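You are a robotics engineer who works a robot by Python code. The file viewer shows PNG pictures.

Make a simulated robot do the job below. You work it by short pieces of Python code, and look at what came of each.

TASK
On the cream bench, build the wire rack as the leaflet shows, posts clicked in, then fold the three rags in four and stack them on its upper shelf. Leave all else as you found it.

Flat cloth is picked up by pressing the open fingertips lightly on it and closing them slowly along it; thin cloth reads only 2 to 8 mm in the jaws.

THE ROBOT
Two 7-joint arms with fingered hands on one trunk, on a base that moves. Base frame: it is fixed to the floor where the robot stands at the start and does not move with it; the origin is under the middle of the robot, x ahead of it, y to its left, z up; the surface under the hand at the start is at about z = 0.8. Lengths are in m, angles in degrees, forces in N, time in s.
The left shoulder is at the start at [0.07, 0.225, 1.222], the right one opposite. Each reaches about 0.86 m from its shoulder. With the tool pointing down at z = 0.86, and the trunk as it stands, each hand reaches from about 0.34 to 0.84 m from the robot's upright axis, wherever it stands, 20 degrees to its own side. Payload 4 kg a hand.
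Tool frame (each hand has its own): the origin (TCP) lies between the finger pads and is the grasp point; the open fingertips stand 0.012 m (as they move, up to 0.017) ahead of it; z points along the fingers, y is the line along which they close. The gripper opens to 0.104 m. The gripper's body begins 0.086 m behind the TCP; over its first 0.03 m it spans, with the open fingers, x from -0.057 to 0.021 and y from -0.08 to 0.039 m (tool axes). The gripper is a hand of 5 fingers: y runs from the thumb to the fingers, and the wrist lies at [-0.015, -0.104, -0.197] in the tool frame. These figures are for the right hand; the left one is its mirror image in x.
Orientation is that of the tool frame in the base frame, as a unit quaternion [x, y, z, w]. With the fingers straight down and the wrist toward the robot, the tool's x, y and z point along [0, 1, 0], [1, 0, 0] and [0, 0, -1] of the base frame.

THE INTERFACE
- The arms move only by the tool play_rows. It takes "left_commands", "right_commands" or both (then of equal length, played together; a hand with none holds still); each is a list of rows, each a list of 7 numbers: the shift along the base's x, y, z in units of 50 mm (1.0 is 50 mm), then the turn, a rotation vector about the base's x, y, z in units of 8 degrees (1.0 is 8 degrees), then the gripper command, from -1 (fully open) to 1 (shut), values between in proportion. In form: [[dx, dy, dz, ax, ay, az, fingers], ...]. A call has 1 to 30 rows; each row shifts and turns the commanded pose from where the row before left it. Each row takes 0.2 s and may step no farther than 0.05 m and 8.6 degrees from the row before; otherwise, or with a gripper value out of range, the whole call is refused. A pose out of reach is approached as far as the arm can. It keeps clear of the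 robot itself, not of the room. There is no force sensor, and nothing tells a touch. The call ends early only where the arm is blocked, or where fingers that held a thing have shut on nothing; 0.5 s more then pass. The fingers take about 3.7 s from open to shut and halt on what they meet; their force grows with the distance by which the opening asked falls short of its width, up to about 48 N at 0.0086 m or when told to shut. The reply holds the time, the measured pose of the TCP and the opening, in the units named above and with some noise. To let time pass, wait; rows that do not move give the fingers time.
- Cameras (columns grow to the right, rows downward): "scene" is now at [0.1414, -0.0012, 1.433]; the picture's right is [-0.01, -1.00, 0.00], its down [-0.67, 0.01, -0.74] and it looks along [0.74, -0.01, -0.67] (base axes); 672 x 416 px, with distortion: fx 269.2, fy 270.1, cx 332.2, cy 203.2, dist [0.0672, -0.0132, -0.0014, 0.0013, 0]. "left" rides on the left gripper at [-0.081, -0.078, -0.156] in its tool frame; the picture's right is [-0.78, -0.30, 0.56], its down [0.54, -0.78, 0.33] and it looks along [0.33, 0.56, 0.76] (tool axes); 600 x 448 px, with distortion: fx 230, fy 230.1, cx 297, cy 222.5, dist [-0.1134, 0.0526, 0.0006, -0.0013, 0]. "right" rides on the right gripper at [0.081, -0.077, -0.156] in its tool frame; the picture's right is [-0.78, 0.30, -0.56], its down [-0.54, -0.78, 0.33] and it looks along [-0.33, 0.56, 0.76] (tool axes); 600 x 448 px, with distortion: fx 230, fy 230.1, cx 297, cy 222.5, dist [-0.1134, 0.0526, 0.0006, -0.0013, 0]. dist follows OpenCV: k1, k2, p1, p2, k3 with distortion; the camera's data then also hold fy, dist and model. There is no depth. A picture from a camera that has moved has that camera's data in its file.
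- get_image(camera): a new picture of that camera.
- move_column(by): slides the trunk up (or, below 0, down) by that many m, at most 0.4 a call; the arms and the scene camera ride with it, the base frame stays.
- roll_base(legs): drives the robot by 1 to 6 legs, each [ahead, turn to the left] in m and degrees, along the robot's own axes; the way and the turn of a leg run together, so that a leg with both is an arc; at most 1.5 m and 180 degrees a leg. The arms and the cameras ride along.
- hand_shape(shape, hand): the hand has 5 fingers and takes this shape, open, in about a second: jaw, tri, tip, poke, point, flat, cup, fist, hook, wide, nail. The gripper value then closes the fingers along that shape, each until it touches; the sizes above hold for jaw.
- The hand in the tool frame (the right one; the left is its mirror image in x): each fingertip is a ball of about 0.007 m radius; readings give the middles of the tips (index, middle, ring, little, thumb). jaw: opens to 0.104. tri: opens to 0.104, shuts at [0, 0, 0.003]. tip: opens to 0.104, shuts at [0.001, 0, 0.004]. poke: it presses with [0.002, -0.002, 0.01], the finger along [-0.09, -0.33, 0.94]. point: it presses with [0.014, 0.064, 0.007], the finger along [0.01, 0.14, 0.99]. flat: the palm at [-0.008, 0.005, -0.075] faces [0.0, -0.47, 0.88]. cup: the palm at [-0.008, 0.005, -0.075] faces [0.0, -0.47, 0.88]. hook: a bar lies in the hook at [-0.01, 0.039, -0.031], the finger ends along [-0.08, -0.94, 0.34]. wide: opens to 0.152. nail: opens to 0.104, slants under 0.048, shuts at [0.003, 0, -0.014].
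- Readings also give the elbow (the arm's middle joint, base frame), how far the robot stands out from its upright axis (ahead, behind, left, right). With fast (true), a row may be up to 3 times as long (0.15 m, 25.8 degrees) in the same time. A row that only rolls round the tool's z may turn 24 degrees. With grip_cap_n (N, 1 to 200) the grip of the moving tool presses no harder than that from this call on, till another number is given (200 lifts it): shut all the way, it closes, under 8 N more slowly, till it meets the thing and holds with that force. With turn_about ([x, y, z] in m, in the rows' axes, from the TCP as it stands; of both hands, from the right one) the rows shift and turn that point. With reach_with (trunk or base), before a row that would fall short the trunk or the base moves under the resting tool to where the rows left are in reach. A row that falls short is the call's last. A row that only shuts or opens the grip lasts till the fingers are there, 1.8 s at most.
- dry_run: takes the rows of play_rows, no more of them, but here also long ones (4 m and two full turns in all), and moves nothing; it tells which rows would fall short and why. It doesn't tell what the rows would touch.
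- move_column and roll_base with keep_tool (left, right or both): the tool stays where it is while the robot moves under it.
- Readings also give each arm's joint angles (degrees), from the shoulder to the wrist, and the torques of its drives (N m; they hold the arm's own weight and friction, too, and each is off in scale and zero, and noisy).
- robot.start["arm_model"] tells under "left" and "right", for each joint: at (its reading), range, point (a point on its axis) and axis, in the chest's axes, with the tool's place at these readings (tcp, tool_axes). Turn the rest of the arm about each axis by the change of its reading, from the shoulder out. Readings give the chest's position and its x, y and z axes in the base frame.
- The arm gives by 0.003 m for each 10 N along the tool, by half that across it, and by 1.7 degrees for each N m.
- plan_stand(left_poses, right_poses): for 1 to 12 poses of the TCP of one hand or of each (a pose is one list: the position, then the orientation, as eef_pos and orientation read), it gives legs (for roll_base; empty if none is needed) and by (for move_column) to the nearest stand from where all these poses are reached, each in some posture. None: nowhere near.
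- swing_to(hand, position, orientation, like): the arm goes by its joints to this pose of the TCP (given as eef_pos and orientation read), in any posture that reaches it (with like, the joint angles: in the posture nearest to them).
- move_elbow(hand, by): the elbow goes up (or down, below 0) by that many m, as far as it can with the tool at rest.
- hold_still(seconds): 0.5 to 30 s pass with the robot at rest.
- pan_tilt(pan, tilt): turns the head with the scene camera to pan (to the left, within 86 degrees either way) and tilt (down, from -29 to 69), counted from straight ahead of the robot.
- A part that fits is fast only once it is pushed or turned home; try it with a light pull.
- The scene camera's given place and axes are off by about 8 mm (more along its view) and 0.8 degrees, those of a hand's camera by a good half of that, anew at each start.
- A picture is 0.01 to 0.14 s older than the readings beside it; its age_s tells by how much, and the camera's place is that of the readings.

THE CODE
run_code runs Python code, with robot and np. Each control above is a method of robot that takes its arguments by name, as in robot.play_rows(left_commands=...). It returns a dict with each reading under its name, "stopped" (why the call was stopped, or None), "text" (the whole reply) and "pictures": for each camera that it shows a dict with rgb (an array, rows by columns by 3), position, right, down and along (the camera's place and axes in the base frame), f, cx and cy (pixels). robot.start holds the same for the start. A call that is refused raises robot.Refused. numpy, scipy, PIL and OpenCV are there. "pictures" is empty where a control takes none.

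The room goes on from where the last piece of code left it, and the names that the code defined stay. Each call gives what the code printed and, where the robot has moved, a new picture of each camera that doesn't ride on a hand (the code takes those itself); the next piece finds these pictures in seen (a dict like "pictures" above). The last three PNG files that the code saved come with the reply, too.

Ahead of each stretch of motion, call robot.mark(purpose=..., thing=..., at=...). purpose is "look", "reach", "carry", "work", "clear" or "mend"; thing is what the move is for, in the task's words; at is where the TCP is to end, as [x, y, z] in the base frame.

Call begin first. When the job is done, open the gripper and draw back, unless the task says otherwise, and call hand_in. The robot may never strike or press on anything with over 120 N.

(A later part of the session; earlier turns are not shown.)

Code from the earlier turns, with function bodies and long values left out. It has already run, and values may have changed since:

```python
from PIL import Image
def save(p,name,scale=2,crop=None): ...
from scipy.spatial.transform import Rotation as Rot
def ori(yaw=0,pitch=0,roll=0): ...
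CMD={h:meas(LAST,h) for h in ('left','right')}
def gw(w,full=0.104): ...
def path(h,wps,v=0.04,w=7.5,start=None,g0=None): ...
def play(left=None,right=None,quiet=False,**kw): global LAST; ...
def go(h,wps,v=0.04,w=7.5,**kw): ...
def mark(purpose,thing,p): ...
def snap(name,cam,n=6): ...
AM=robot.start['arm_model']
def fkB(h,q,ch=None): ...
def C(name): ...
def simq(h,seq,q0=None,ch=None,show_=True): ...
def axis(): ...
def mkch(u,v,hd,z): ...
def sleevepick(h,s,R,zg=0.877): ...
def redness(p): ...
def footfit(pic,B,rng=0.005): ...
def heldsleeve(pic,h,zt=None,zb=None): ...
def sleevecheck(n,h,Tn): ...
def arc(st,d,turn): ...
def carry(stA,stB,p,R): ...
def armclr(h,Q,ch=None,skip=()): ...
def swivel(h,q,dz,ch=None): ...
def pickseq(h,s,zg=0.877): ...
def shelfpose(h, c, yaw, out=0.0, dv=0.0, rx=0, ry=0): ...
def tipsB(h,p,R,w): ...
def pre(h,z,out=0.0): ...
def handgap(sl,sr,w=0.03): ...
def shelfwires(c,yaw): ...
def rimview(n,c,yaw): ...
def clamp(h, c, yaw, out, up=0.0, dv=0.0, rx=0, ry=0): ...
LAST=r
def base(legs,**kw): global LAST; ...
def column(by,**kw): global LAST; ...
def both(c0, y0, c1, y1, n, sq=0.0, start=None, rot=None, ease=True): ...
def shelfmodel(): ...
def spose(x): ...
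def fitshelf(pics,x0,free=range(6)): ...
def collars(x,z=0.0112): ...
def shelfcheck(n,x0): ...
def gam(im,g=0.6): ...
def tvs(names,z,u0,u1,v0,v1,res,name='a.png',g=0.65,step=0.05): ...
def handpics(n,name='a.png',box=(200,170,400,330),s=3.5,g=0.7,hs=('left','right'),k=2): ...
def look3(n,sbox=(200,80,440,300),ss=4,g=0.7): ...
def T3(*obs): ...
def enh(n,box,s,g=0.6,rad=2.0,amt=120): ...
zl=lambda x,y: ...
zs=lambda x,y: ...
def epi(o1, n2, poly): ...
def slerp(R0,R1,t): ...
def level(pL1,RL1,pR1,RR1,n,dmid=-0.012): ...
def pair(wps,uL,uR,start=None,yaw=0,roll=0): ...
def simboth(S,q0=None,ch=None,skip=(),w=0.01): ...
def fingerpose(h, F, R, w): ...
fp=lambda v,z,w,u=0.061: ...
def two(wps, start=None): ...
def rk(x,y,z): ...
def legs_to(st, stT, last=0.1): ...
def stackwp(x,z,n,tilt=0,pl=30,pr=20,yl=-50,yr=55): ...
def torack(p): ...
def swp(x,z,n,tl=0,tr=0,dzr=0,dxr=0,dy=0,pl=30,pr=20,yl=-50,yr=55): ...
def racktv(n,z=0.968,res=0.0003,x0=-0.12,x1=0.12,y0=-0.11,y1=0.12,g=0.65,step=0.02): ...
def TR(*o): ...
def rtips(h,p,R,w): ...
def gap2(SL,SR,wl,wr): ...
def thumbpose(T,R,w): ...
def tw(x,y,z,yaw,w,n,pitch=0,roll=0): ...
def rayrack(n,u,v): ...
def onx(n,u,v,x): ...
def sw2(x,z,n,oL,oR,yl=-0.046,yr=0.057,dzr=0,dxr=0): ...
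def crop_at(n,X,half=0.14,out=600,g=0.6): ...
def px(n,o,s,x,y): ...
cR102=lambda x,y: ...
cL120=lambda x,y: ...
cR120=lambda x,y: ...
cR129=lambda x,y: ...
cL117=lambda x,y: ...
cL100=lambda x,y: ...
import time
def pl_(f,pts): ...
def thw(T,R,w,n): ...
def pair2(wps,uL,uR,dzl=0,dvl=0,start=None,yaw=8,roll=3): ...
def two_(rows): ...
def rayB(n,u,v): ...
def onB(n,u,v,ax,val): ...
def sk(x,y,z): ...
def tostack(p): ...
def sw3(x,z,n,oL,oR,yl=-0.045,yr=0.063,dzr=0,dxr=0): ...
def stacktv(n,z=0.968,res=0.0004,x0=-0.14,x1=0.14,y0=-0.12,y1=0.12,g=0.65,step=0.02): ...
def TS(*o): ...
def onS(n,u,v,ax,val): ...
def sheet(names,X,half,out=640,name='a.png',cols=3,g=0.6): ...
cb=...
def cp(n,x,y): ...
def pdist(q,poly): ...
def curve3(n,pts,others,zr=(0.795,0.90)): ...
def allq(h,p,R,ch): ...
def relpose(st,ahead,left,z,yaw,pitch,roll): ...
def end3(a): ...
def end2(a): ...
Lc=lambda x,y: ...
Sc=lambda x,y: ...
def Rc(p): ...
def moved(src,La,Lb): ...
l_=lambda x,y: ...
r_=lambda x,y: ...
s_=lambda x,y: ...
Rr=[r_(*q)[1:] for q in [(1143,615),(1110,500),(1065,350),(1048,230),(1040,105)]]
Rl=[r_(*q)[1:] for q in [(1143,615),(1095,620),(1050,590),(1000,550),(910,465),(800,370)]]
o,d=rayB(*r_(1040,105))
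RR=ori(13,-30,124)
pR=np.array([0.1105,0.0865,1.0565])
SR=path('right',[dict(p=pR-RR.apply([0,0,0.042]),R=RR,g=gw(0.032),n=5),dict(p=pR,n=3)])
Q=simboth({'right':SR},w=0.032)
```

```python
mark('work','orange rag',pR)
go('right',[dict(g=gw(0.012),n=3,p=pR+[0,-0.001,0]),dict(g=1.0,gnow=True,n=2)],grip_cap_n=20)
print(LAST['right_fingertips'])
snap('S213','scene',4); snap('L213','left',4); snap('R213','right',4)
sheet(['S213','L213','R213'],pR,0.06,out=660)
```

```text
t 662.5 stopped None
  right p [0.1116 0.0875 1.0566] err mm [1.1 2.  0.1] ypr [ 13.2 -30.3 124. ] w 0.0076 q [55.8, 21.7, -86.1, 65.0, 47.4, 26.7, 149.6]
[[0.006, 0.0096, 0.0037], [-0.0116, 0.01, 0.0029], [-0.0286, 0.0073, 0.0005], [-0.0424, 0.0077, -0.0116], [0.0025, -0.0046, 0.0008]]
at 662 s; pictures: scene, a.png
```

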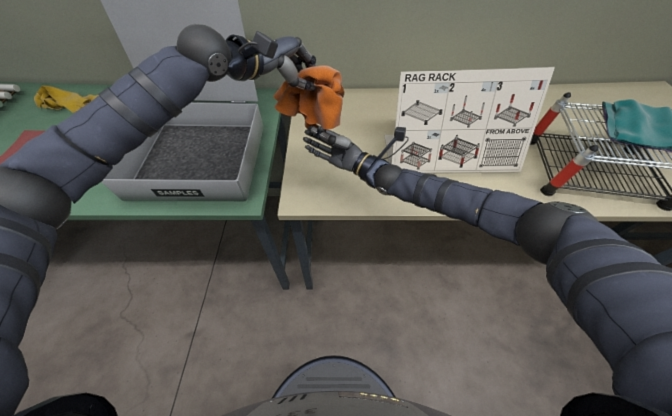

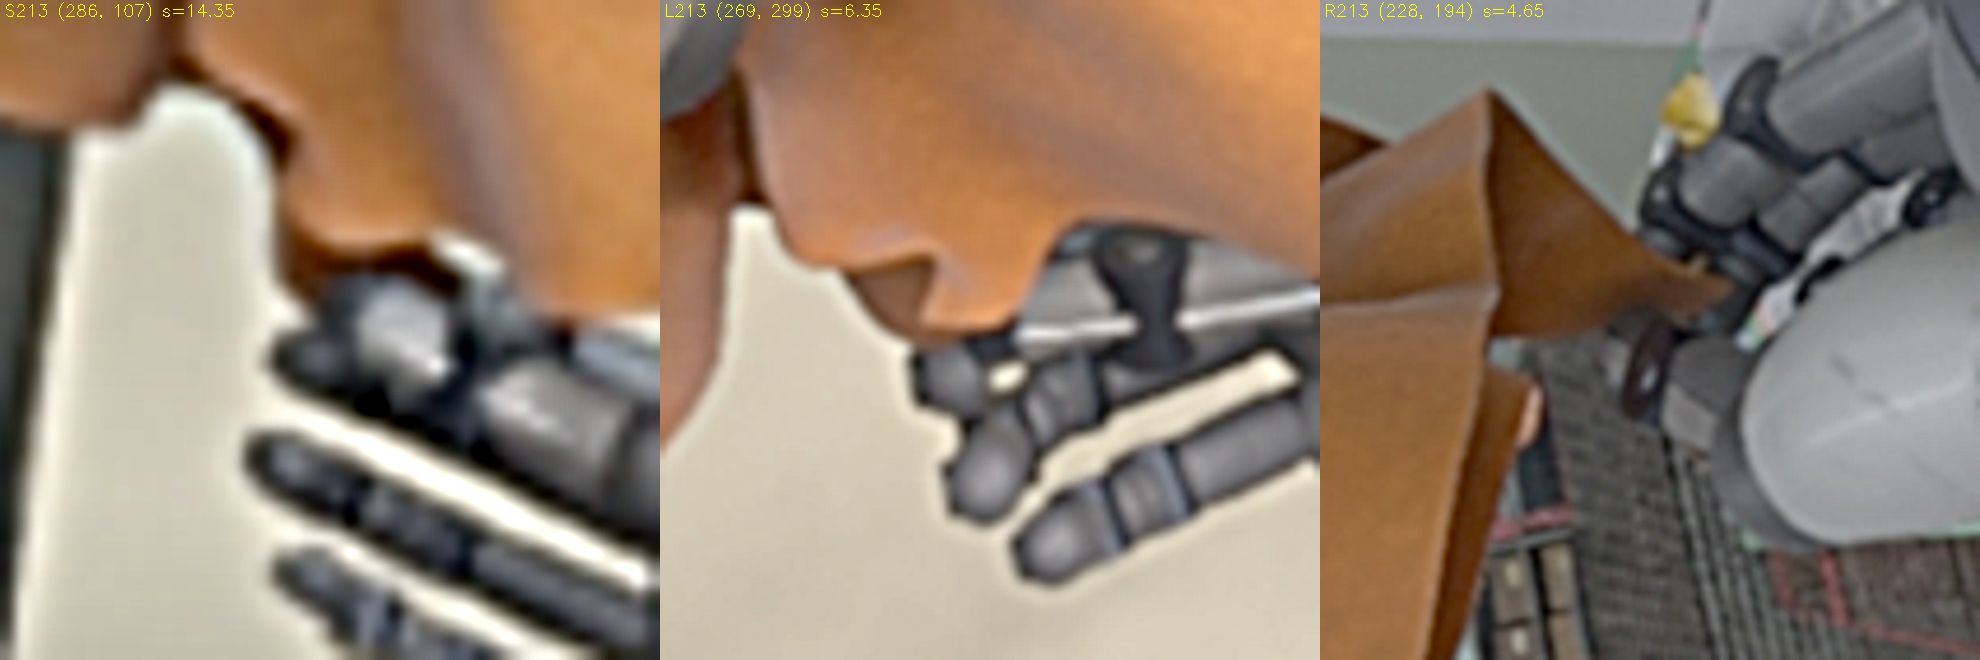

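```python
S=level([0.095,0.095,1.125],ori(-2,10,-62),[0.192,0.085,1.135],ori(0,2,68),10,dmid=-0.008)
st0={h:S[h][-1] for h in S}
SL2=path('left',[dict(g=gw(0.05),gnow=True,n=2),dict(p=[0.02,0.07,1.10],R=ori(10,5,-65),n=4)],start=st0['left'][:2],g0=1.0)
SR2=path('right',[dict(n=2),dict(p=[0.225,0.09,1.19],R=ori(-4,14,45),n=4),dict(p=[0.23,0.10,1.245],R=ori(-8,26,20),n=4)],start=st0['right'][:2],g0=1.0)
SS={'left':S['left']+SL2,'right':S['right']+SR2}
Q=simboth(SS,w=0.03); print(min(gap2(SS['left'],SS['right'],0.03,0.007))); print(Q['left'][::3].round(0).tolist()); print(Q['right'][::3].round(0).tolist())
```

```text
q end [ 41.  50. -46.  97.  75. -23.  56.] max step 6.0 min margin 47.0 joint 4 err 0.0 elbow [-0.3  -0.34  1.14]
arm clearance {}
clearance (m,row,sphere of 84): {} q end 
q end [ 128.   26. -129.  103.   43.  -45.  119.] max step 7.0 min margin 18.0 joint 3 err 0.0 elbow [ 0.52 -0.25  1.47]
arm clearance {}
clearance (m,row,sphere of 84): {} q end 
gap 0.066 16 20
(0.067, 68, 0)
[[67.0, 35.0, -59.0, 89.0, 66.0, -42.0, 31.0], [63.0, 37.0, -56.0, 88.0, 74.0, -39.0, 32.0], [59.0, 38.0, -53.0, 87.0, 81.0, -35.0, 32.0], [53.0, 38.0, -50.0, 86.0, 87.0, -31.0, 34.0], [51.0, 38.0, -49.0, 86.0, 89.0, -30.0, 34.0], [44.0, 47.0, -47.0, 95.0, 79.0, -24.0, 51.0]]
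[[56.0, 22.0, -86.0, 65.0, 47.0, 27.0, 150.0], [61.0, 30.0, -88.0, 74.0, 41.0, 19.0, 143.0], [70.0, 37.0, -93.0, 81.0, 35.0, 11.0, 138.0], [83.0, 40.0, -102.0, 87.0, 30.0, 4.0, 135.0], [88.0, 41.0, -105.0, 89.0, 28.0, 1.0, 134.0], [106.0, 41.0, -118.0, 98.0, 31.0, -14.0, 130.0], [121.0, 34.0, -126.0, 103.0, 37.0, -33.0, 123.0]]
at 662 s; pictures: none, as the robot has not moved
```

```python
mark('carry','orange rag',[0.23,0.10,1.245])
play(left=SS['left'][:10],right=SS['right'][:10])
if not LAST['stopped'] and LAST['right_gripper_width']>0.001:
    snap('S214a','scene',2); snap('R214a','right',2)
    play(left=SS['left'][10:],right=SS['right'][10:])
snap('S214','scene',6); snap('L214','left',4); snap('R214','right',4)
save(gam(C('S214')['rgb'],0.7),'s.png',4,(230,10,480,260)); save(gam(C('L214')['rgb'],0.7),'l.png',2); save(gam(C('R214')['rgb'],0.7),'r.png',2)
```

```text
t 665.0 stopped None
  left p [0.0954 0.0956 1.1236] err mm [ 0.4  0.6 -1.4] ypr [ -2.   10.1 -61.9] w 0.0091 q [51.6, 38.1, -50.2, 86.2, 88.9, -29.2, 34.1]
  right p [0.1935 0.0863 1.1352] err mm [1.5 1.3 0.2] ypr [-0.5  1.8 68. ] w 0.0023 q [87.7, 40.8, -105.1, 89.3, 28.5, 0.8, 134.6]
t 669.1 stopped None
  left p [0.0211 0.0706 1.0988] err mm [ 1.1  0.6 -1.2] ypr [ 10.1   5.2 -64.8] w 0.0494 q [42.9, 50.6, -48.9, 96.9, 73.8, -21.3, 58.3]
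  right p [0.2316 0.1026 1.2459] err mm [1.6 2.6 0.9] ypr [-8.4 26.2 20.3] w 0.0023 q [125.0, 28.3, -124.5, 102.9, 42.3, -47.1, 115.8]
at 671 s; pictures: scene, s.png, l.png, r.png
```

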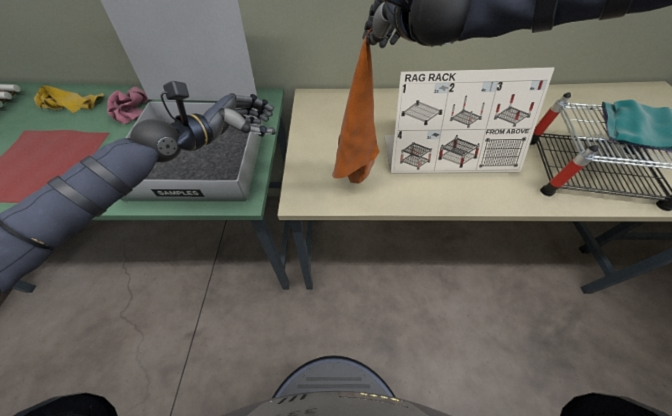

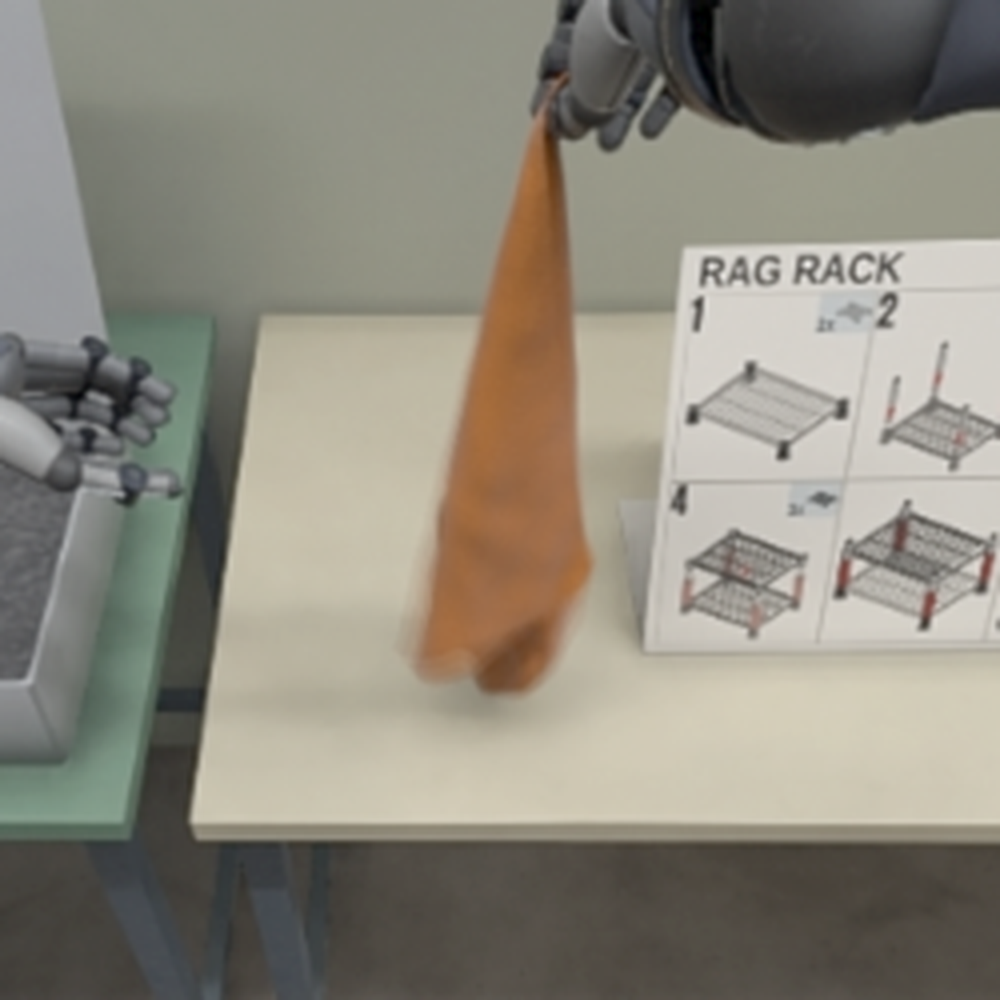

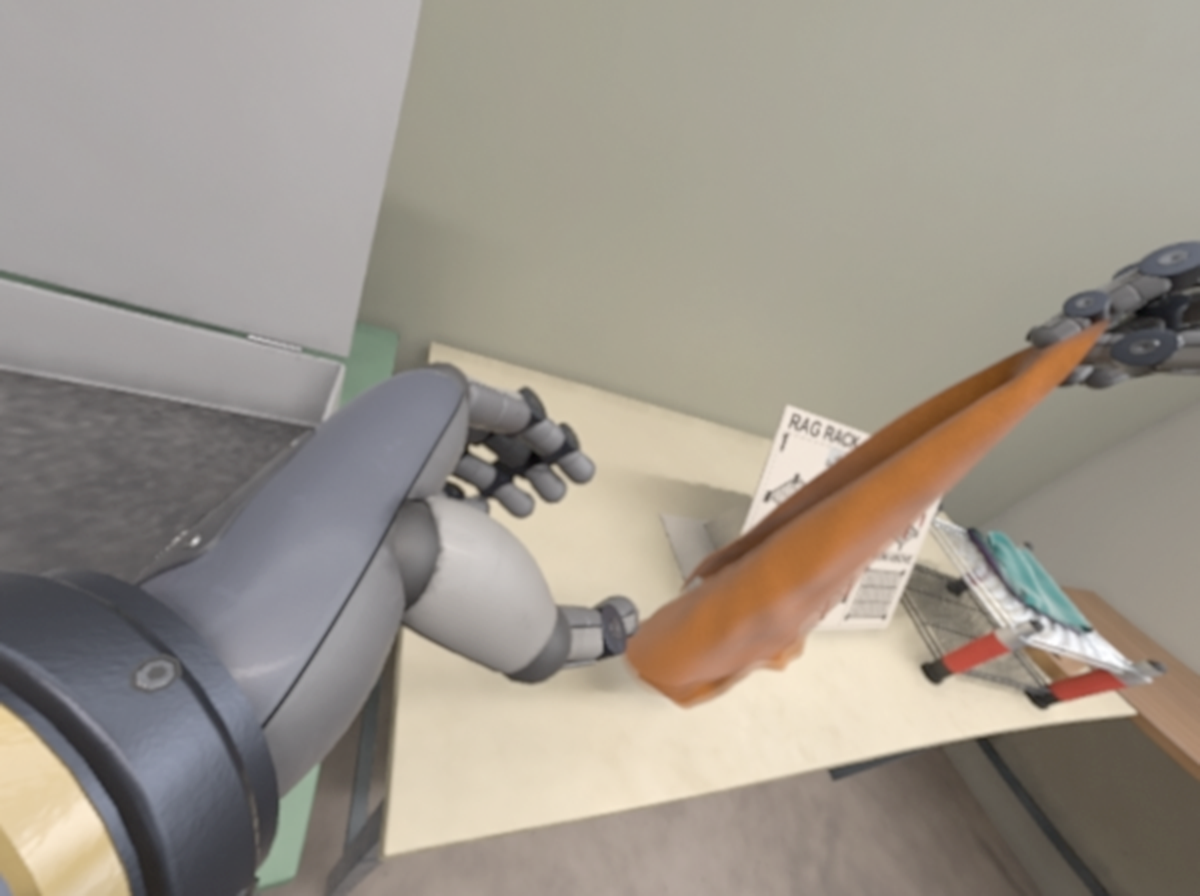

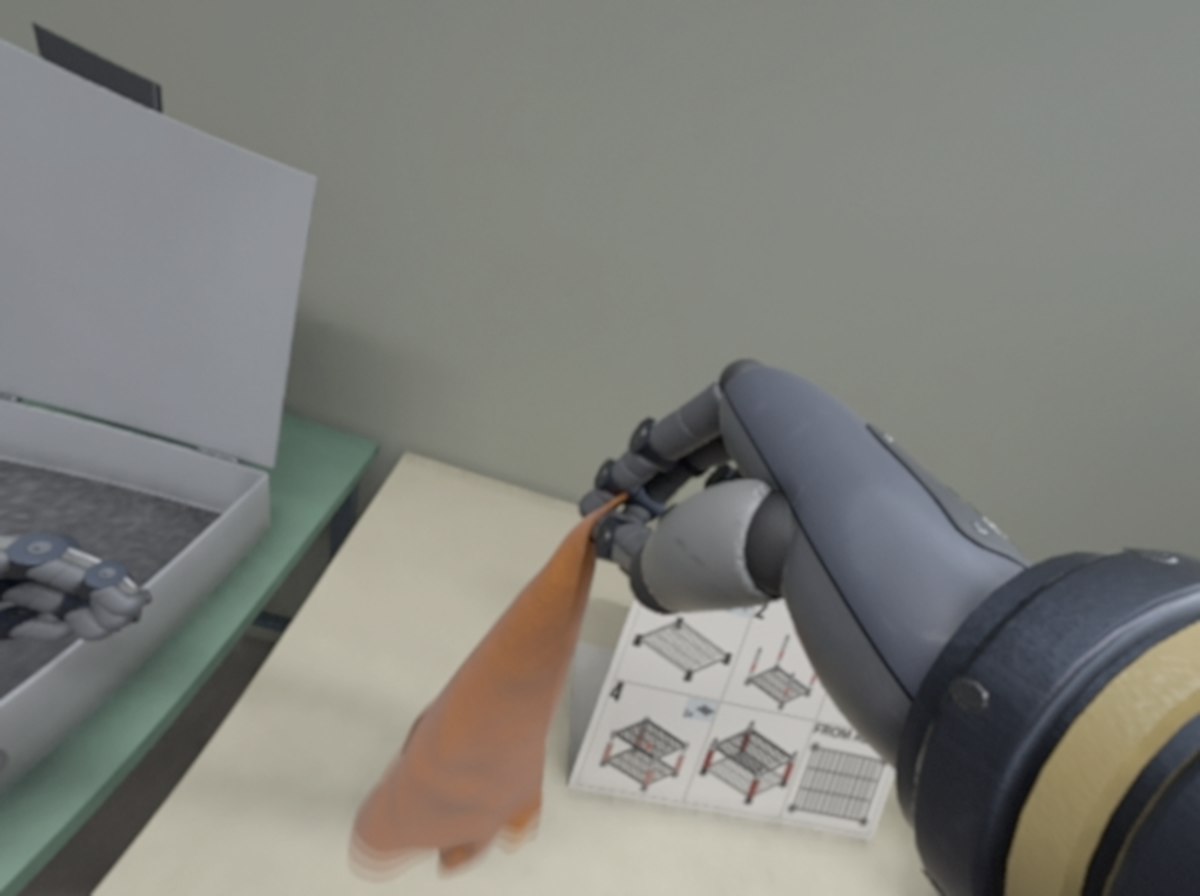

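```python
time.sleep(3)
snap('S215','scene',4); snap('L215','left',3); snap('R215','right',3)
sheet(['S215','L215','R215'],[0.22,0.10,0.96],0.16,out=660)
Image.fromarray(np.hstack([enh('L215',(440,110,600,240),6,0.62,amt=80),enh('R215',(240,210,360,340),6,0.6,amt=80)])).save('b.png')
```

```text
at 673 s; pictures: a.png, b.png
```

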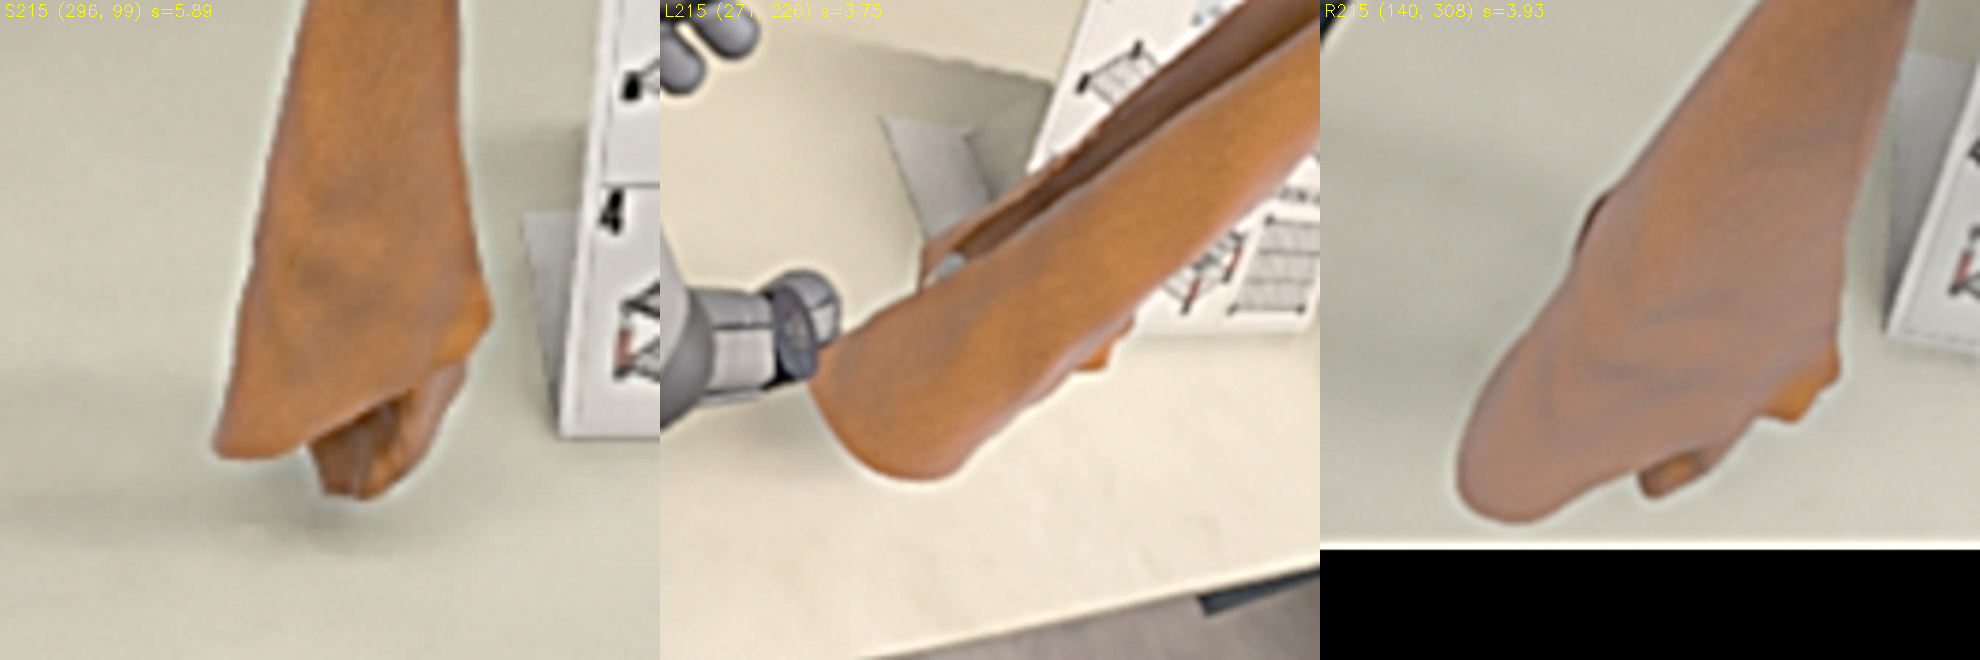

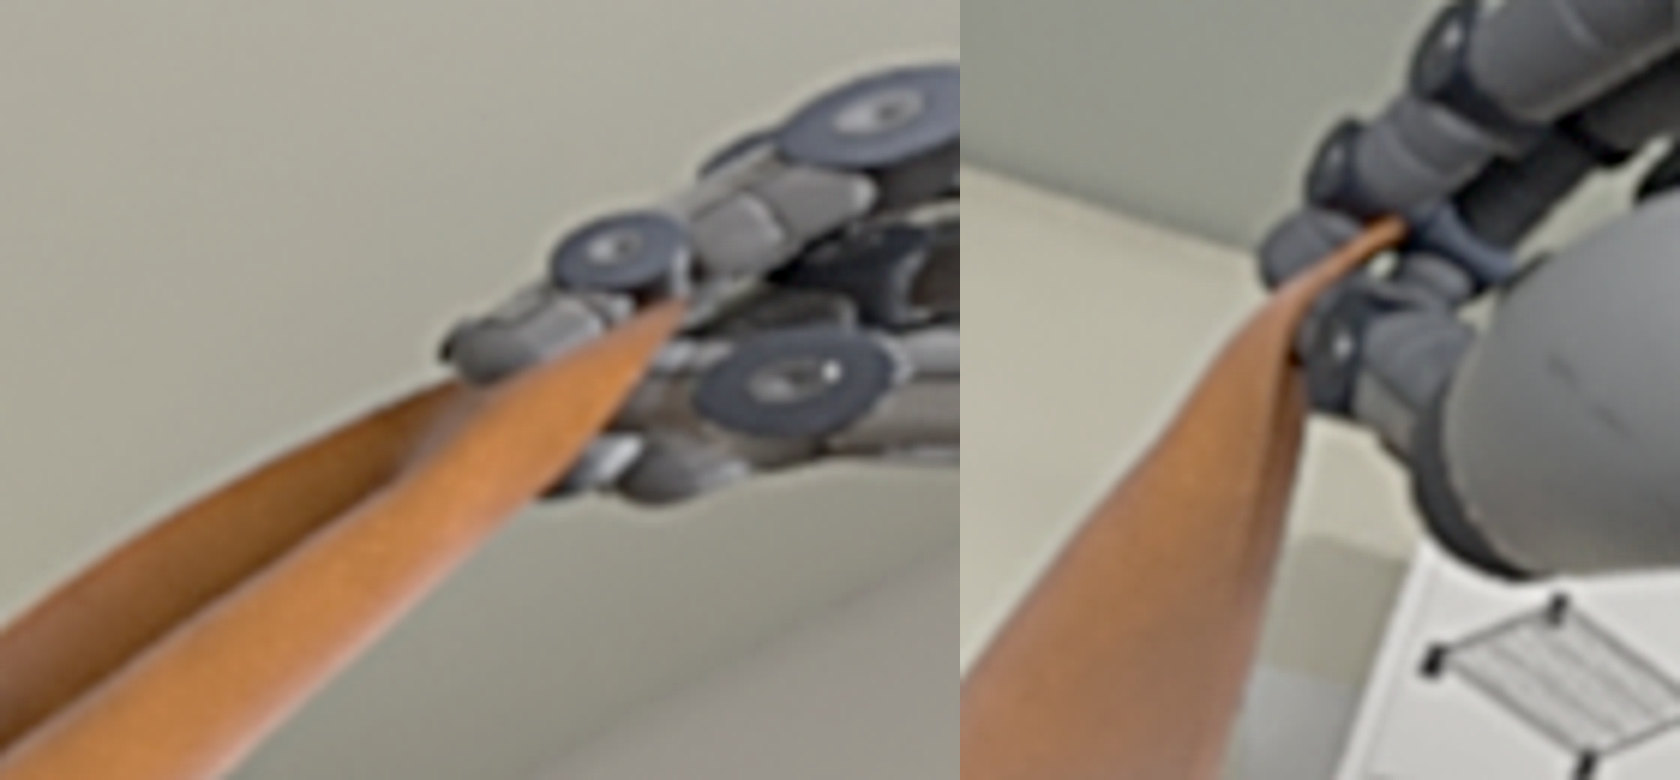

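```python
snap('S216','scene',8); snap('L216','left',6); snap('R216','right',6)
Image.fromarray(np.hstack([enh('S216',(352,135,392,180),16,0.6,amt=100),enh('L216',(365,290,410,340),14.4,0.6,amt=100),enh('R216',(235,380,285,435),720/55,0.6,amt=100)])[:,:1990]).save('a.png')
```

```text
at 673 s; pictures: a.png
```

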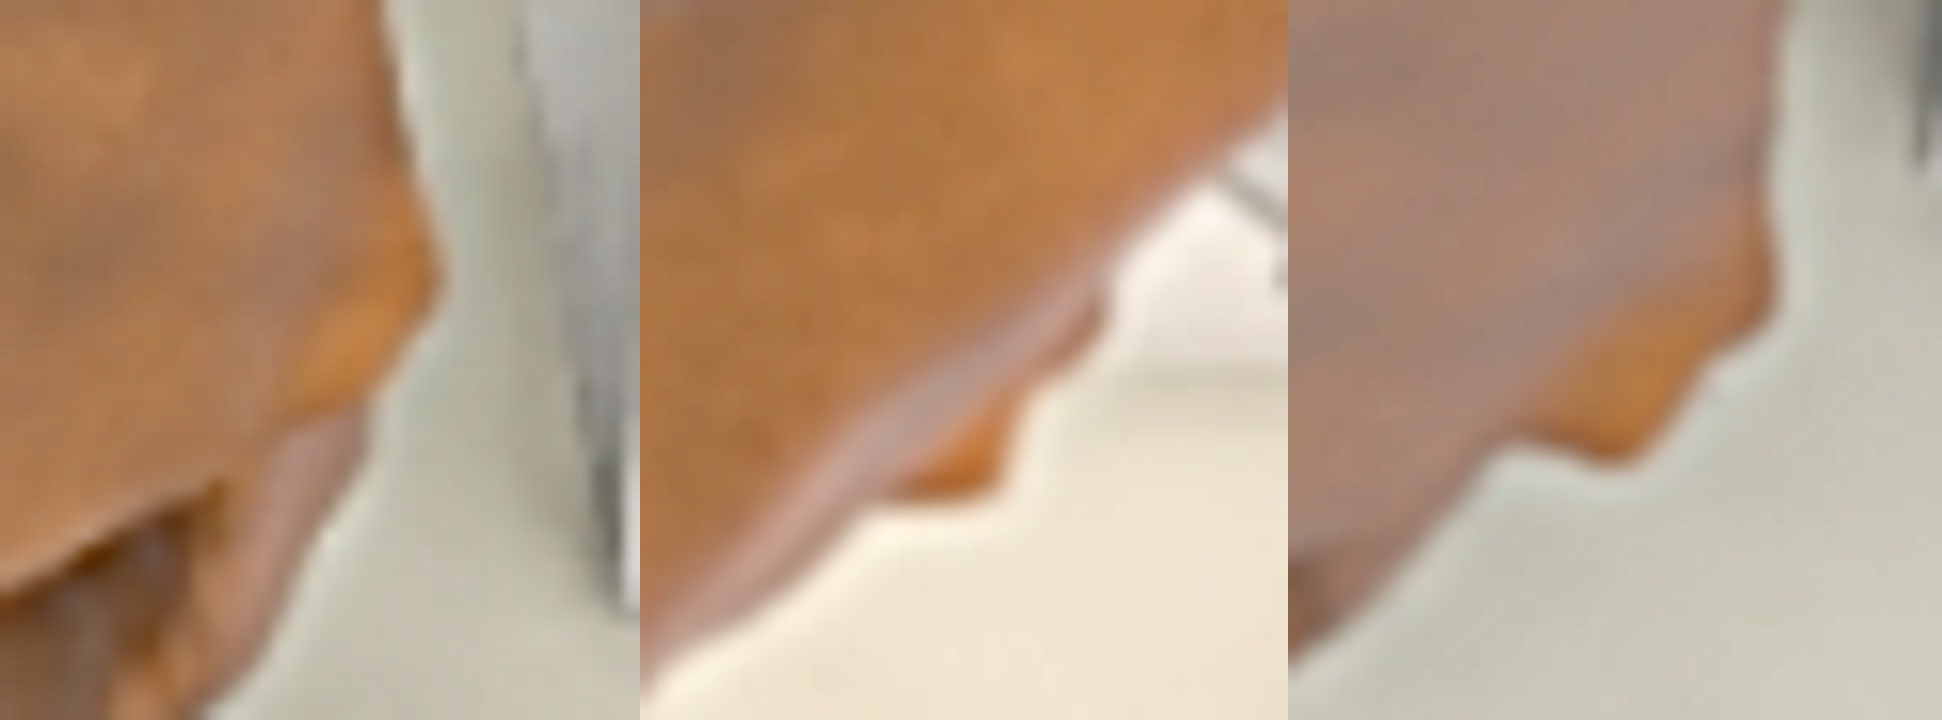

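```python
s_=lambda x,y:('S216',352+x/16,135+y/16); l_=lambda x,y:('L216',365+(x-640)/14.4,290+y/14.4); r_=lambda x,y:('R216',235+(x-1288)/(720/55),380+y/(720/55))
print('tip',T3(l_(1000,497),r_(1635,468)),T3(l_(1000,497),r_(1635,468),s_(360,405)))
print('ear',T3(l_(1108,320),r_(1778,310),s_(445,285)))
print('notch',T3(l_(865,510),r_(1500,445)))
cb['S215']=(296,99,5.89,0,0); cb['L215']=(271,226,3.75,660,0); cb['R215']=(140,308,3.93,1320,0)
print('bulge',T3(cp('S215',235,458),cp('R215',1510,522),cp('L215',900,478)))
print('F?',epi(cp('L215',925,245),'R215',[cp('R215',*q)[1:] for q in [(1612,190),(1590,210),(1577,245)]]))
print('low',T3(cp('S215',365,497),cp('R215',1655,495)))
print(T3(cp('S215',465,200),cp('R215',1845,260)))
print(CMD['right'][0])
```

```text
tip (array([0.2807, 0.0794, 0.962 ]), [[0.1, 0.3], [0.0, -0.4]]) (array([0.2793, 0.0789, 0.9631]), [[0.1, 0.3], [-0.7, -0.4], [0.4, -0.1]])
ear (array([0.2914, 0.0918, 0.9789]), [[-0.0, 1.2], [0.3, -0.9], [-0.0, -0.4]])
notch (array([0.2665, 0.0819, 0.9537]), [[0.1, 0.3], [0.0, -0.4]])
bulge (array([0.1817, 0.0539, 0.9204]), [[2.5, 1.0], [-5.5, -3.8], [1.5, 0.1]])
F? (array([0.1827, 0.1311, 0.9773]), np.float64(0.0))
low (array([0.2425, 0.0738, 0.872 ]), [[0.6, -0.0], [-1.2, -0.1]])
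(array([0.2742, 0.1094, 1.0297]), [[0.3, -0.1], [-0.6, -0.0]])
[0.23  0.1   1.245]
at 673 s; pictures: none, as the robot has not moved
```

```python
pR0,RR0=CMD['right']; A0=np.array([0.279,0.086,0.966])
print(LAST["right joints allow a turn about the tool's z of"])
for pR1,o in [([0.17,0.06,1.27],(-70,14,16)),([0.17,0.06,1.27],(-80,10,14)),([0.19,0.05,1.25],(-90,5,12)),([0.20,0.07,1.27],(-75,20,20))]:
    SR=path('right',[dict(p=pR1,R=ori(*o),n=10)]); print(o); Q=simq('right',SR)
    A1=np.array(pR1)+Rot.from_euler('z',o[0]+8,degrees=True).apply(A0-pR0); print('  A',A1.round(3))
    for oL in [(90,0,-75),(105,0,-70),(100,20,-70)]:
        RL=ori(*oL); SL=path('left',[dict(p=A1-RL.apply([0,0,0.09]),R=RL,n=13),dict(p=A1,n=3)]); print('   ',oL,end=' '); simq('left',SL)
```

```text
[130.0, -360.0]
(-70, 14, 16)
q end [ 122.  -10. -116.   63.   85. -104.  133.] max step 8.0 min margin 11.0 joint 6 err 0.0 elbow [ 0.32 -0.22  1.46]
  A [0.181 0.01  0.991]
    (90, 0, -75) q end [ 12. -23. -37.  74. -87. -80. 161.] max step 25.0 min margin 0.0 joint 2 err 0.0 elbow [ 0.08 -0.42  1.01]
    (105, 0, -70) q end [  29.  -23.  -49.   58.  -66. -107.  169.] max step 28.0 min margin 0.0 joint 2 err 0.0017 elbow [ 0.09 -0.34  1.05]
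    (100, 20, -70) q end [  27.  -23.  -49.   53.  -80. -103.  155.] max step 29.0 min margin 0.0 joint 2 err 0.0 elbow [ 0.09 -0.35  1.04]
(-80, 10, 14)
q end [ 119.  -14. -116.   49.   89. -110.  132.] max step 9.0 min margin 5.0 joint 6 err 0.0 elbow [ 0.29 -0.21  1.44]
  A [0.172 0.009 0.991]
    (90, 0, -75) q end [ 10. -23. -35.  76. -88. -78. 160.] max step 25.0 min margin 0.0 joint 2 err 0.0 elbow [ 0.08 -0.43  1.01]
    (105, 0, -70) q end [  27.  -23.  -46.   60.  -70. -105.  167.] max step 28.0 min margin 0.0 joint 2 err 0.0 elbow [ 0.08 -0.35  1.04]
    (100, 20, -70) q end [  24.  -23.  -46.   56.  -84. -101.  154.] max step 28.0 min margin 0.0 joint 2 err 0.0 elbow [ 0.08 -0.36  1.03]
(-90, 5, 12)
q end [ 117.  -12. -116.   48.   94. -113.  140.] max step 8.0 min margin 2.0 joint 6 err 0.0 elbow [ 0.31 -0.2   1.43]
  A [ 0.183 -0.     0.971]
    (90, 0, -75) q end [ 10. -23. -37.  72. -89. -79. 165.] max step 25.0 min margin 0.0 joint 2 err 0.0 elbow [ 0.08 -0.43  1.01]
    (105, 0, -70) q end [  28.  -23.  -50.   56.  -66. -107.  172.] max step 29.0 min margin 0.0 joint 2 err 0.001 elbow [ 0.09 -0.34  1.04]
    (100, 20, -70) q end [  26.  -23.  -51.   51.  -78. -104.  159.] max step 29.0 min margin 0.0 joint 2 err 0.0 elbow [ 0.09 -0.35  1.04]
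(-75, 20, 20)
q end [ 121.   -8. -118.   65.   79. -107.  137.] max step 8.0 min margin 8.0 joint 6 err 0.0 elbow [ 0.33 -0.21  1.46]
  A [0.206 0.019 0.991]
    (90, 0, -75) q end [ 18. -23. -43.  66. -81. -86. 165.] max step 25.0 min margin 0.0 joint 2 err 0.0 elbow [ 0.08 -0.39  1.02]
    (105, 0, -70) q end [  36.  -23.  -58.   53.  -53. -109.  172.] max step 29.0 min margin 0.0 joint 2 err 0.0106 elbow [ 0.09 -0.31  1.06]
    (100, 20, -70) q end [  43.  -23.  -75.   42.  -45. -114.  166.] max step 29.0 min margin 0.0 joint 2 err 0.0057 elbow [ 0.09 -0.29  1.08]
at 673 s; pictures: none, as the robot has not moved
```

```python
lo,hi=np.array(AM['left']['range']).T; loR,hiR=np.array(AM['right']['range']).T
res_=[]
rng=np.random.default_rng(0)
for pR1,o in [([0.15,0.04,1.28],(-50,20,18)),([0.17,0.04,1.28],(-60,18,16))]:
    SR=path('right',[dict(p=pR1,R=ori(*o),n=10)]); Q=simq('right',SR)
    dz=Rot.from_euler('z',o[0]+8,degrees=True); A1=np.array(pR1)+dz.apply(A0-pR0); n_=dz.apply([0.4,-0.91,0]); b_=dz.apply([-0.83,-0.37,0.42])
    print('A',A1.round(3),n_.round(2),b_.round(2))
    out=[]
    for k in range(6000):
        R=Rot.random(random_state=rng); x,y,z=R.as_matrix().T
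        if y@n_<0.5 or z@b_<0.25 or z[1]<0.1: continue
        SL=path('left',[dict(p=A1-R.apply([0,0,0.07]),R=R,n=6),dict(p=A1,n=1)],w=20,v=0.1); Q=simq('left',SL,show_=False)
        pp,RR_,_=fkB('left',Q[-1]); 
        m=np.minimum(Q[-2:]-lo,hi-Q[-2:]).min()
        if np.linalg.norm(pp-A1)<0.002: out.append((round(m),round(y@n_,2),round(z@b_,2),round(-x@b_,2),y.round(2).tolist(),z.round(2).tolist(),Q[-1].round(0).tolist()))
        if len(out)>60: break
    out.sort(reverse=True)
    for t in out[:10]: print(t)
```

```text
q end [ 128.   -3. -115.   84.   77.  -94.  132.] max step 6.0 min margin 20.0 joint 2 err 0.0 elbow [ 0.36 -0.23  1.49]
A [ 0.177 -0.003  1.001] [-0.31 -0.94  0.  ] [-0.86  0.28  0.42]
(0, np.float64(0.63), np.float64(0.46), np.float64(0.48), [-0.93, -0.36, 0.1], [-0.37, 0.89, -0.25], [33.0, -23.0, -56.0, 52.0, -64.0, -115.0, 172.0])
(0, np.float64(0.61), np.float64(0.46), np.float64(0.44), [-0.93, -0.34, 0.15], [-0.37, 0.9, -0.25], [33.0, -23.0, -57.0, 50.0, -65.0, -115.0, 170.0])
(0, np.float64(0.59), np.float64(0.26), np.float64(0.73), [-0.93, -0.32, -0.2], [-0.21, 0.89, -0.41], [27.0, -23.0, -46.0, 68.0, -61.0, -109.0, 169.0])
(0, np.float64(0.52), np.float64(0.59), np.float64(-0.13), [-0.73, -0.31, 0.6], [-0.34, 0.94, 0.06], [35.0, -23.0, -68.0, 29.0, -80.0, -115.0, 167.0])
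(0, np.float64(0.5), np.float64(0.41), np.float64(0.48), [0.36, -0.65, -0.67], [-0.7, 0.28, -0.66], [79.0, -18.0, -93.0, 32.0, 79.0, -103.0, -83.0])
q end [ 127.   -5. -116.   77.   82. -100.  133.] max step 7.0 min margin 15.0 joint 6 err 0.0 elbow [ 0.34 -0.23  1.49]
A [ 0.189 -0.007  1.001] [-0.47 -0.88  0.  ] [-0.8   0.43  0.42]
(0, np.float64(0.71), np.float64(0.41), np.float64(0.68), [-0.95, -0.3, -0.06], [-0.25, 0.88, -0.41], [31.0, -23.0, -52.0, 62.0, -58.0, -114.0, 168.0])
(0, np.float64(0.68), np.float64(0.48), np.float64(0.58), [-0.97, -0.25, -0.02], [-0.24, 0.93, -0.27], [27.0, -23.0, -52.0, 60.0, -70.0, -108.0, 171.0])
(0, np.float64(0.67), np.float64(0.46), np.float64(0.5), [-0.92, -0.27, 0.27], [-0.37, 0.81, -0.45], [32.0, -23.0, -56.0, 56.0, -64.0, -115.0, 154.0])
(0, np.float64(0.64), np.float64(0.58), np.float64(0.27), [-0.9, -0.25, 0.36], [-0.33, 0.93, -0.18], [31.0, -23.0, -59.0, 47.0, -75.0, -112.0, 164.0])
(0, np.float64(0.64), np.float64(0.3), np.float64(0.69), [-0.98, -0.21, -0.08], [-0.15, 0.88, -0.45], [25.0, -23.0, -47.0, 70.0, -65.0, -106.0, 159.0])
(0, np.float64(0.57), np.float64(0.65), np.float64(-0.13), [-0.73, -0.25, 0.63], [-0.26, 0.96, 0.08], [28.0, -23.0, -55.0, 34.0, -100.0, -108.0, 165.0])
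(0, np.float64(0.55), np.float64(0.57), np.float64(0.13), [-0.84, -0.17, 0.51], [-0.3, 0.94, -0.18], [24.0, -23.0, -51.0, 50.0, -92.0, -104.0, 154.0])
(0, np.float64(0.55), np.float64(0.47), np.float64(-0.46), [-0.73, -0.24, 0.64], [0.12, 0.88, 0.46], [34.0, -23.0, -60.0, 9.0, 69.0, 111.0, 18.0])
(0, np.float64(0.55), np.float64(0.34), np.float64(0.68), [-0.97, -0.1, -0.21], [-0.04, 0.97, -0.26], [14.0, -23.0, -42.0, 76.0, -77.0, -90.0, 168.0])
(0, np.float64(0.54), np.float64(0.47), np.float64(-0.35), [-0.82, -0.18, 0.55], [0.12, 0.88, 0.46], [34.0, -23.0, -63.0, 11.0, 75.0, 110.0, 24.0])
at 673 s; pictures: none, as the robot has not moved
```

```python
VZ=[(0.05,1.14),(-0.038,1.07),(0.06,1.07),(0.125,1.012),(0.187,0.985),(0.182,0.942),(0.09,0.88),(0.0,0.822),(-0.04,0.822)]
def margins(h,seq,ch,q0):
    Q=simq(h,seq,q0,ch,show_=False); l,u=np.array(AM[h]['range']).T
    err=max(np.linalg.norm(fkB(h,q,ch)[0]-s[0]) for q,s in zip(Q[1:],seq)); m=np.minimum(Q[1:]-l,u-Q[1:]); return Q,round(m.min()),int(m.min(0).argmin()+1),round(err,3)
for st in [(0.166,-0.567,0.4,1.297),(0.166,-0.48,0.4,1.297),(0.28,-0.53,18,1.297),(0.33,-0.49,28,1.297)]:
    ch=mkch(*st); print(st)
    for o in [(120,-5,-15),(130,-8,-20),(115,-10,-25)]:
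        seq=path('right',[dict(p=[0.32,v,z],R=ori(*o),n=(18 if i==0 else 3)) for i,(v,z) in enumerate(VZ)],w=20)
        Q,m,j,e=margins('right',seq,ch,None); print('  R',o,m,j,e,Q[18].round(0),Q[30].round(0),Q[-1].round(0),end=' '); armclr('right',Q,ch)
    seq=path('left',[dict(p=[0.045,v,z],R=ori(-8,20 if i<6 else 45,-3),n=(10 if i==0 else 3)) for i,(v,z) in enumerate(VZ)],w=20)
    Q,m,j,e=margins('left',seq,ch,None); print('  L',m,j,e,Q[13].round(0),Q[22].round(0),Q[-1].round(0))
```

```text
(0.166, -0.567, 0.4, 1.297)
  R (120, -5, -15) 0 3 0.011 [ 121.   22. -147.   67.   -5.   66.   60.] [  83.    4. -138.    7.   -8.   71.   48.] [  87.   25. -143.   73.  -10.   34.   43.] arm clearance {}
  R (130, -8, -20) 0 3 0.011 [ 121.   23. -146.   68.   -7.   66.   49.] [  83.    4. -138.    7.   -8.   73.   36.] [  88.   26. -144.   74.  -11.   34.   32.] arm clearance {}
  R (115, -10, -25) 0 3 0.004 [ 127.   27. -147.   81.  -10.   47.   60.] [  82.    5. -130.    7.  -15.   69.   46.] [  86.   32. -139.   84.  -20.   16.   45.] arm clearance {}
  L 15 4 0.0 [ 53.  48. -65. 129.  18. -74.  68.] [ 61.  26. -69.  69.  26. -40.  50.] [ -4.  20. -33.  90. -90. -22. 112.]
(0.166, -0.48, 0.4, 1.297)
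  R (120, -5, -15) 2 3 0.0 [ 104.   47. -103.   93.  129.  -68.  -87.] [  83.   21. -101.   40.  132.  -73. -116.] [  72.   45. -116.   94.  114.  -33.  -99.] arm clearance {}
  R (130, -8, -20) 0 3 0.0 [ 131.   33. -146.   94.  -15.   55.   56.] [  93.   18. -132.   42.  -18.   68.   43.] [  89.   34. -144.   95.  -27.   20.   43.] arm clearance {}
  R (115, -10, -25) 0 3 0.0 [ 111.   51. -110.  104.  122.  -54.  -83.] [  86.   31. -105.   61.  128.  -54. -110.] [  82.   43. -134.  103.   93.  -10.  -77.] arm clearance {}
  L 0 4 0.003 [ 36.  46. -53. 144.  13. -87.  63.] [ 45.  32. -55.  93.  16. -53.  50.] [-13.  29. -41. 100. -92. -33. 114.]
(0.28, -0.53, 18, 1.297)
  R (120, -5, -15) 0 3 0.0 [ 113.   54. -114.   96.  129.  -60.  -78.] [  86.   34. -108.   47.  138.  -64. -109.] [  81.   46. -129.   96.  120.  -18.  -89.] arm clearance {}
  R (130, -8, -20) 0 3 0.0 [ 112.   55. -112.   97.  129.  -61.  -89.] [  86.   35. -107.   49.  136.  -65. -120.] [  80.   47. -128.   97.  116.  -20.  -98.] arm clearance {}
  R (115, -10, -25) 0 3 0.0 [ 123.   56. -125.  107.  119.  -46.  -70.] [  91.   41. -113.   66.  131.  -45. -102.] [  70.   53. -117.  104.   57.  -19.  -38.] arm clearance {}
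  L 22 4 0.0 [ 53.  45. -63. 122.  30. -59.  50.] [ 64.  14. -70.  57.  44. -31.  24.] [  0.  18. -30.  84.   1.   6.  17.]
(0.33, -0.49, 28, 1.297)
  R (120, -5, -15) 0 3 0.0 [ 130.   64. -131.  112.  125.  -51.  -66.] [  96.   51. -121.   74.  138.  -49.  -98.] [  76.   55. -127.  108.   70.  -14.  -38.] arm clearance {}
  R (130, -8, -20) 0 3 0.0 [ 130.   64. -130.  113.  125.  -53.  -77.] [  97.   51. -122.   75.  138.  -49. -110.] [  78.   54. -130.  109.   71.  -13.  -50.] arm clearance {}
  R (115, -10, -25) 0 3 0.0 [ 140.   64. -141.  121.  109.  -41.  -53.] [ 100.   55. -126.   87.  123.  -33.  -86.] [  57.   60. -108.  115.   27.  -27.  -10.] arm clearance {}
  L 24 4 0.0 [ 53.  42. -61. 120.  37. -55.  38.] [ 63.   7. -68.  54.  54. -31.   9.] [ 11.  27. -48.  82.  30.  11.   1.]
at 673 s; pictures: none, as the robot has not moved
```

```python
RLp=ori(2,0,-78)
SL=path('left',[dict(p=[0.095,0.125,0.995],R=RLp,g=gw(0.032),n=5)])
Q=simboth({'left':SL},w=0.032)
mark('reach','orange rag',[0.195,0.135,0.975])
play(left=SL)
snap('S217','scene',4); snap('L217','left',6); snap('R217','right',4)
sheet(['S217','L217','R217'],[0.19,0.125,0.97],0.09,out=660); save(gam(C('L217')['rgb'],0.7),'l.png',2)
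```

```text
q end [ 38.  19. -31.  57. 113. -37.  -2.] max step 14.0 min margin 42.0 joint 2 err 0.0 elbow [-0.16 -0.29  1.06]
arm clearance {}
clearance (m,row,sphere of 84): {} q end 
t 674.9 stopped None
  left p [0.0957 0.1254 0.9942] err mm [ 0.7  0.4 -0.8] ypr [  2.    0.2 -78. ] w 0.0304 q [38.7, 20.1, -33.7, 56.8, 116.0, -36.0, -3.4]
at 676 s; pictures: scene, a.png, l.png
```

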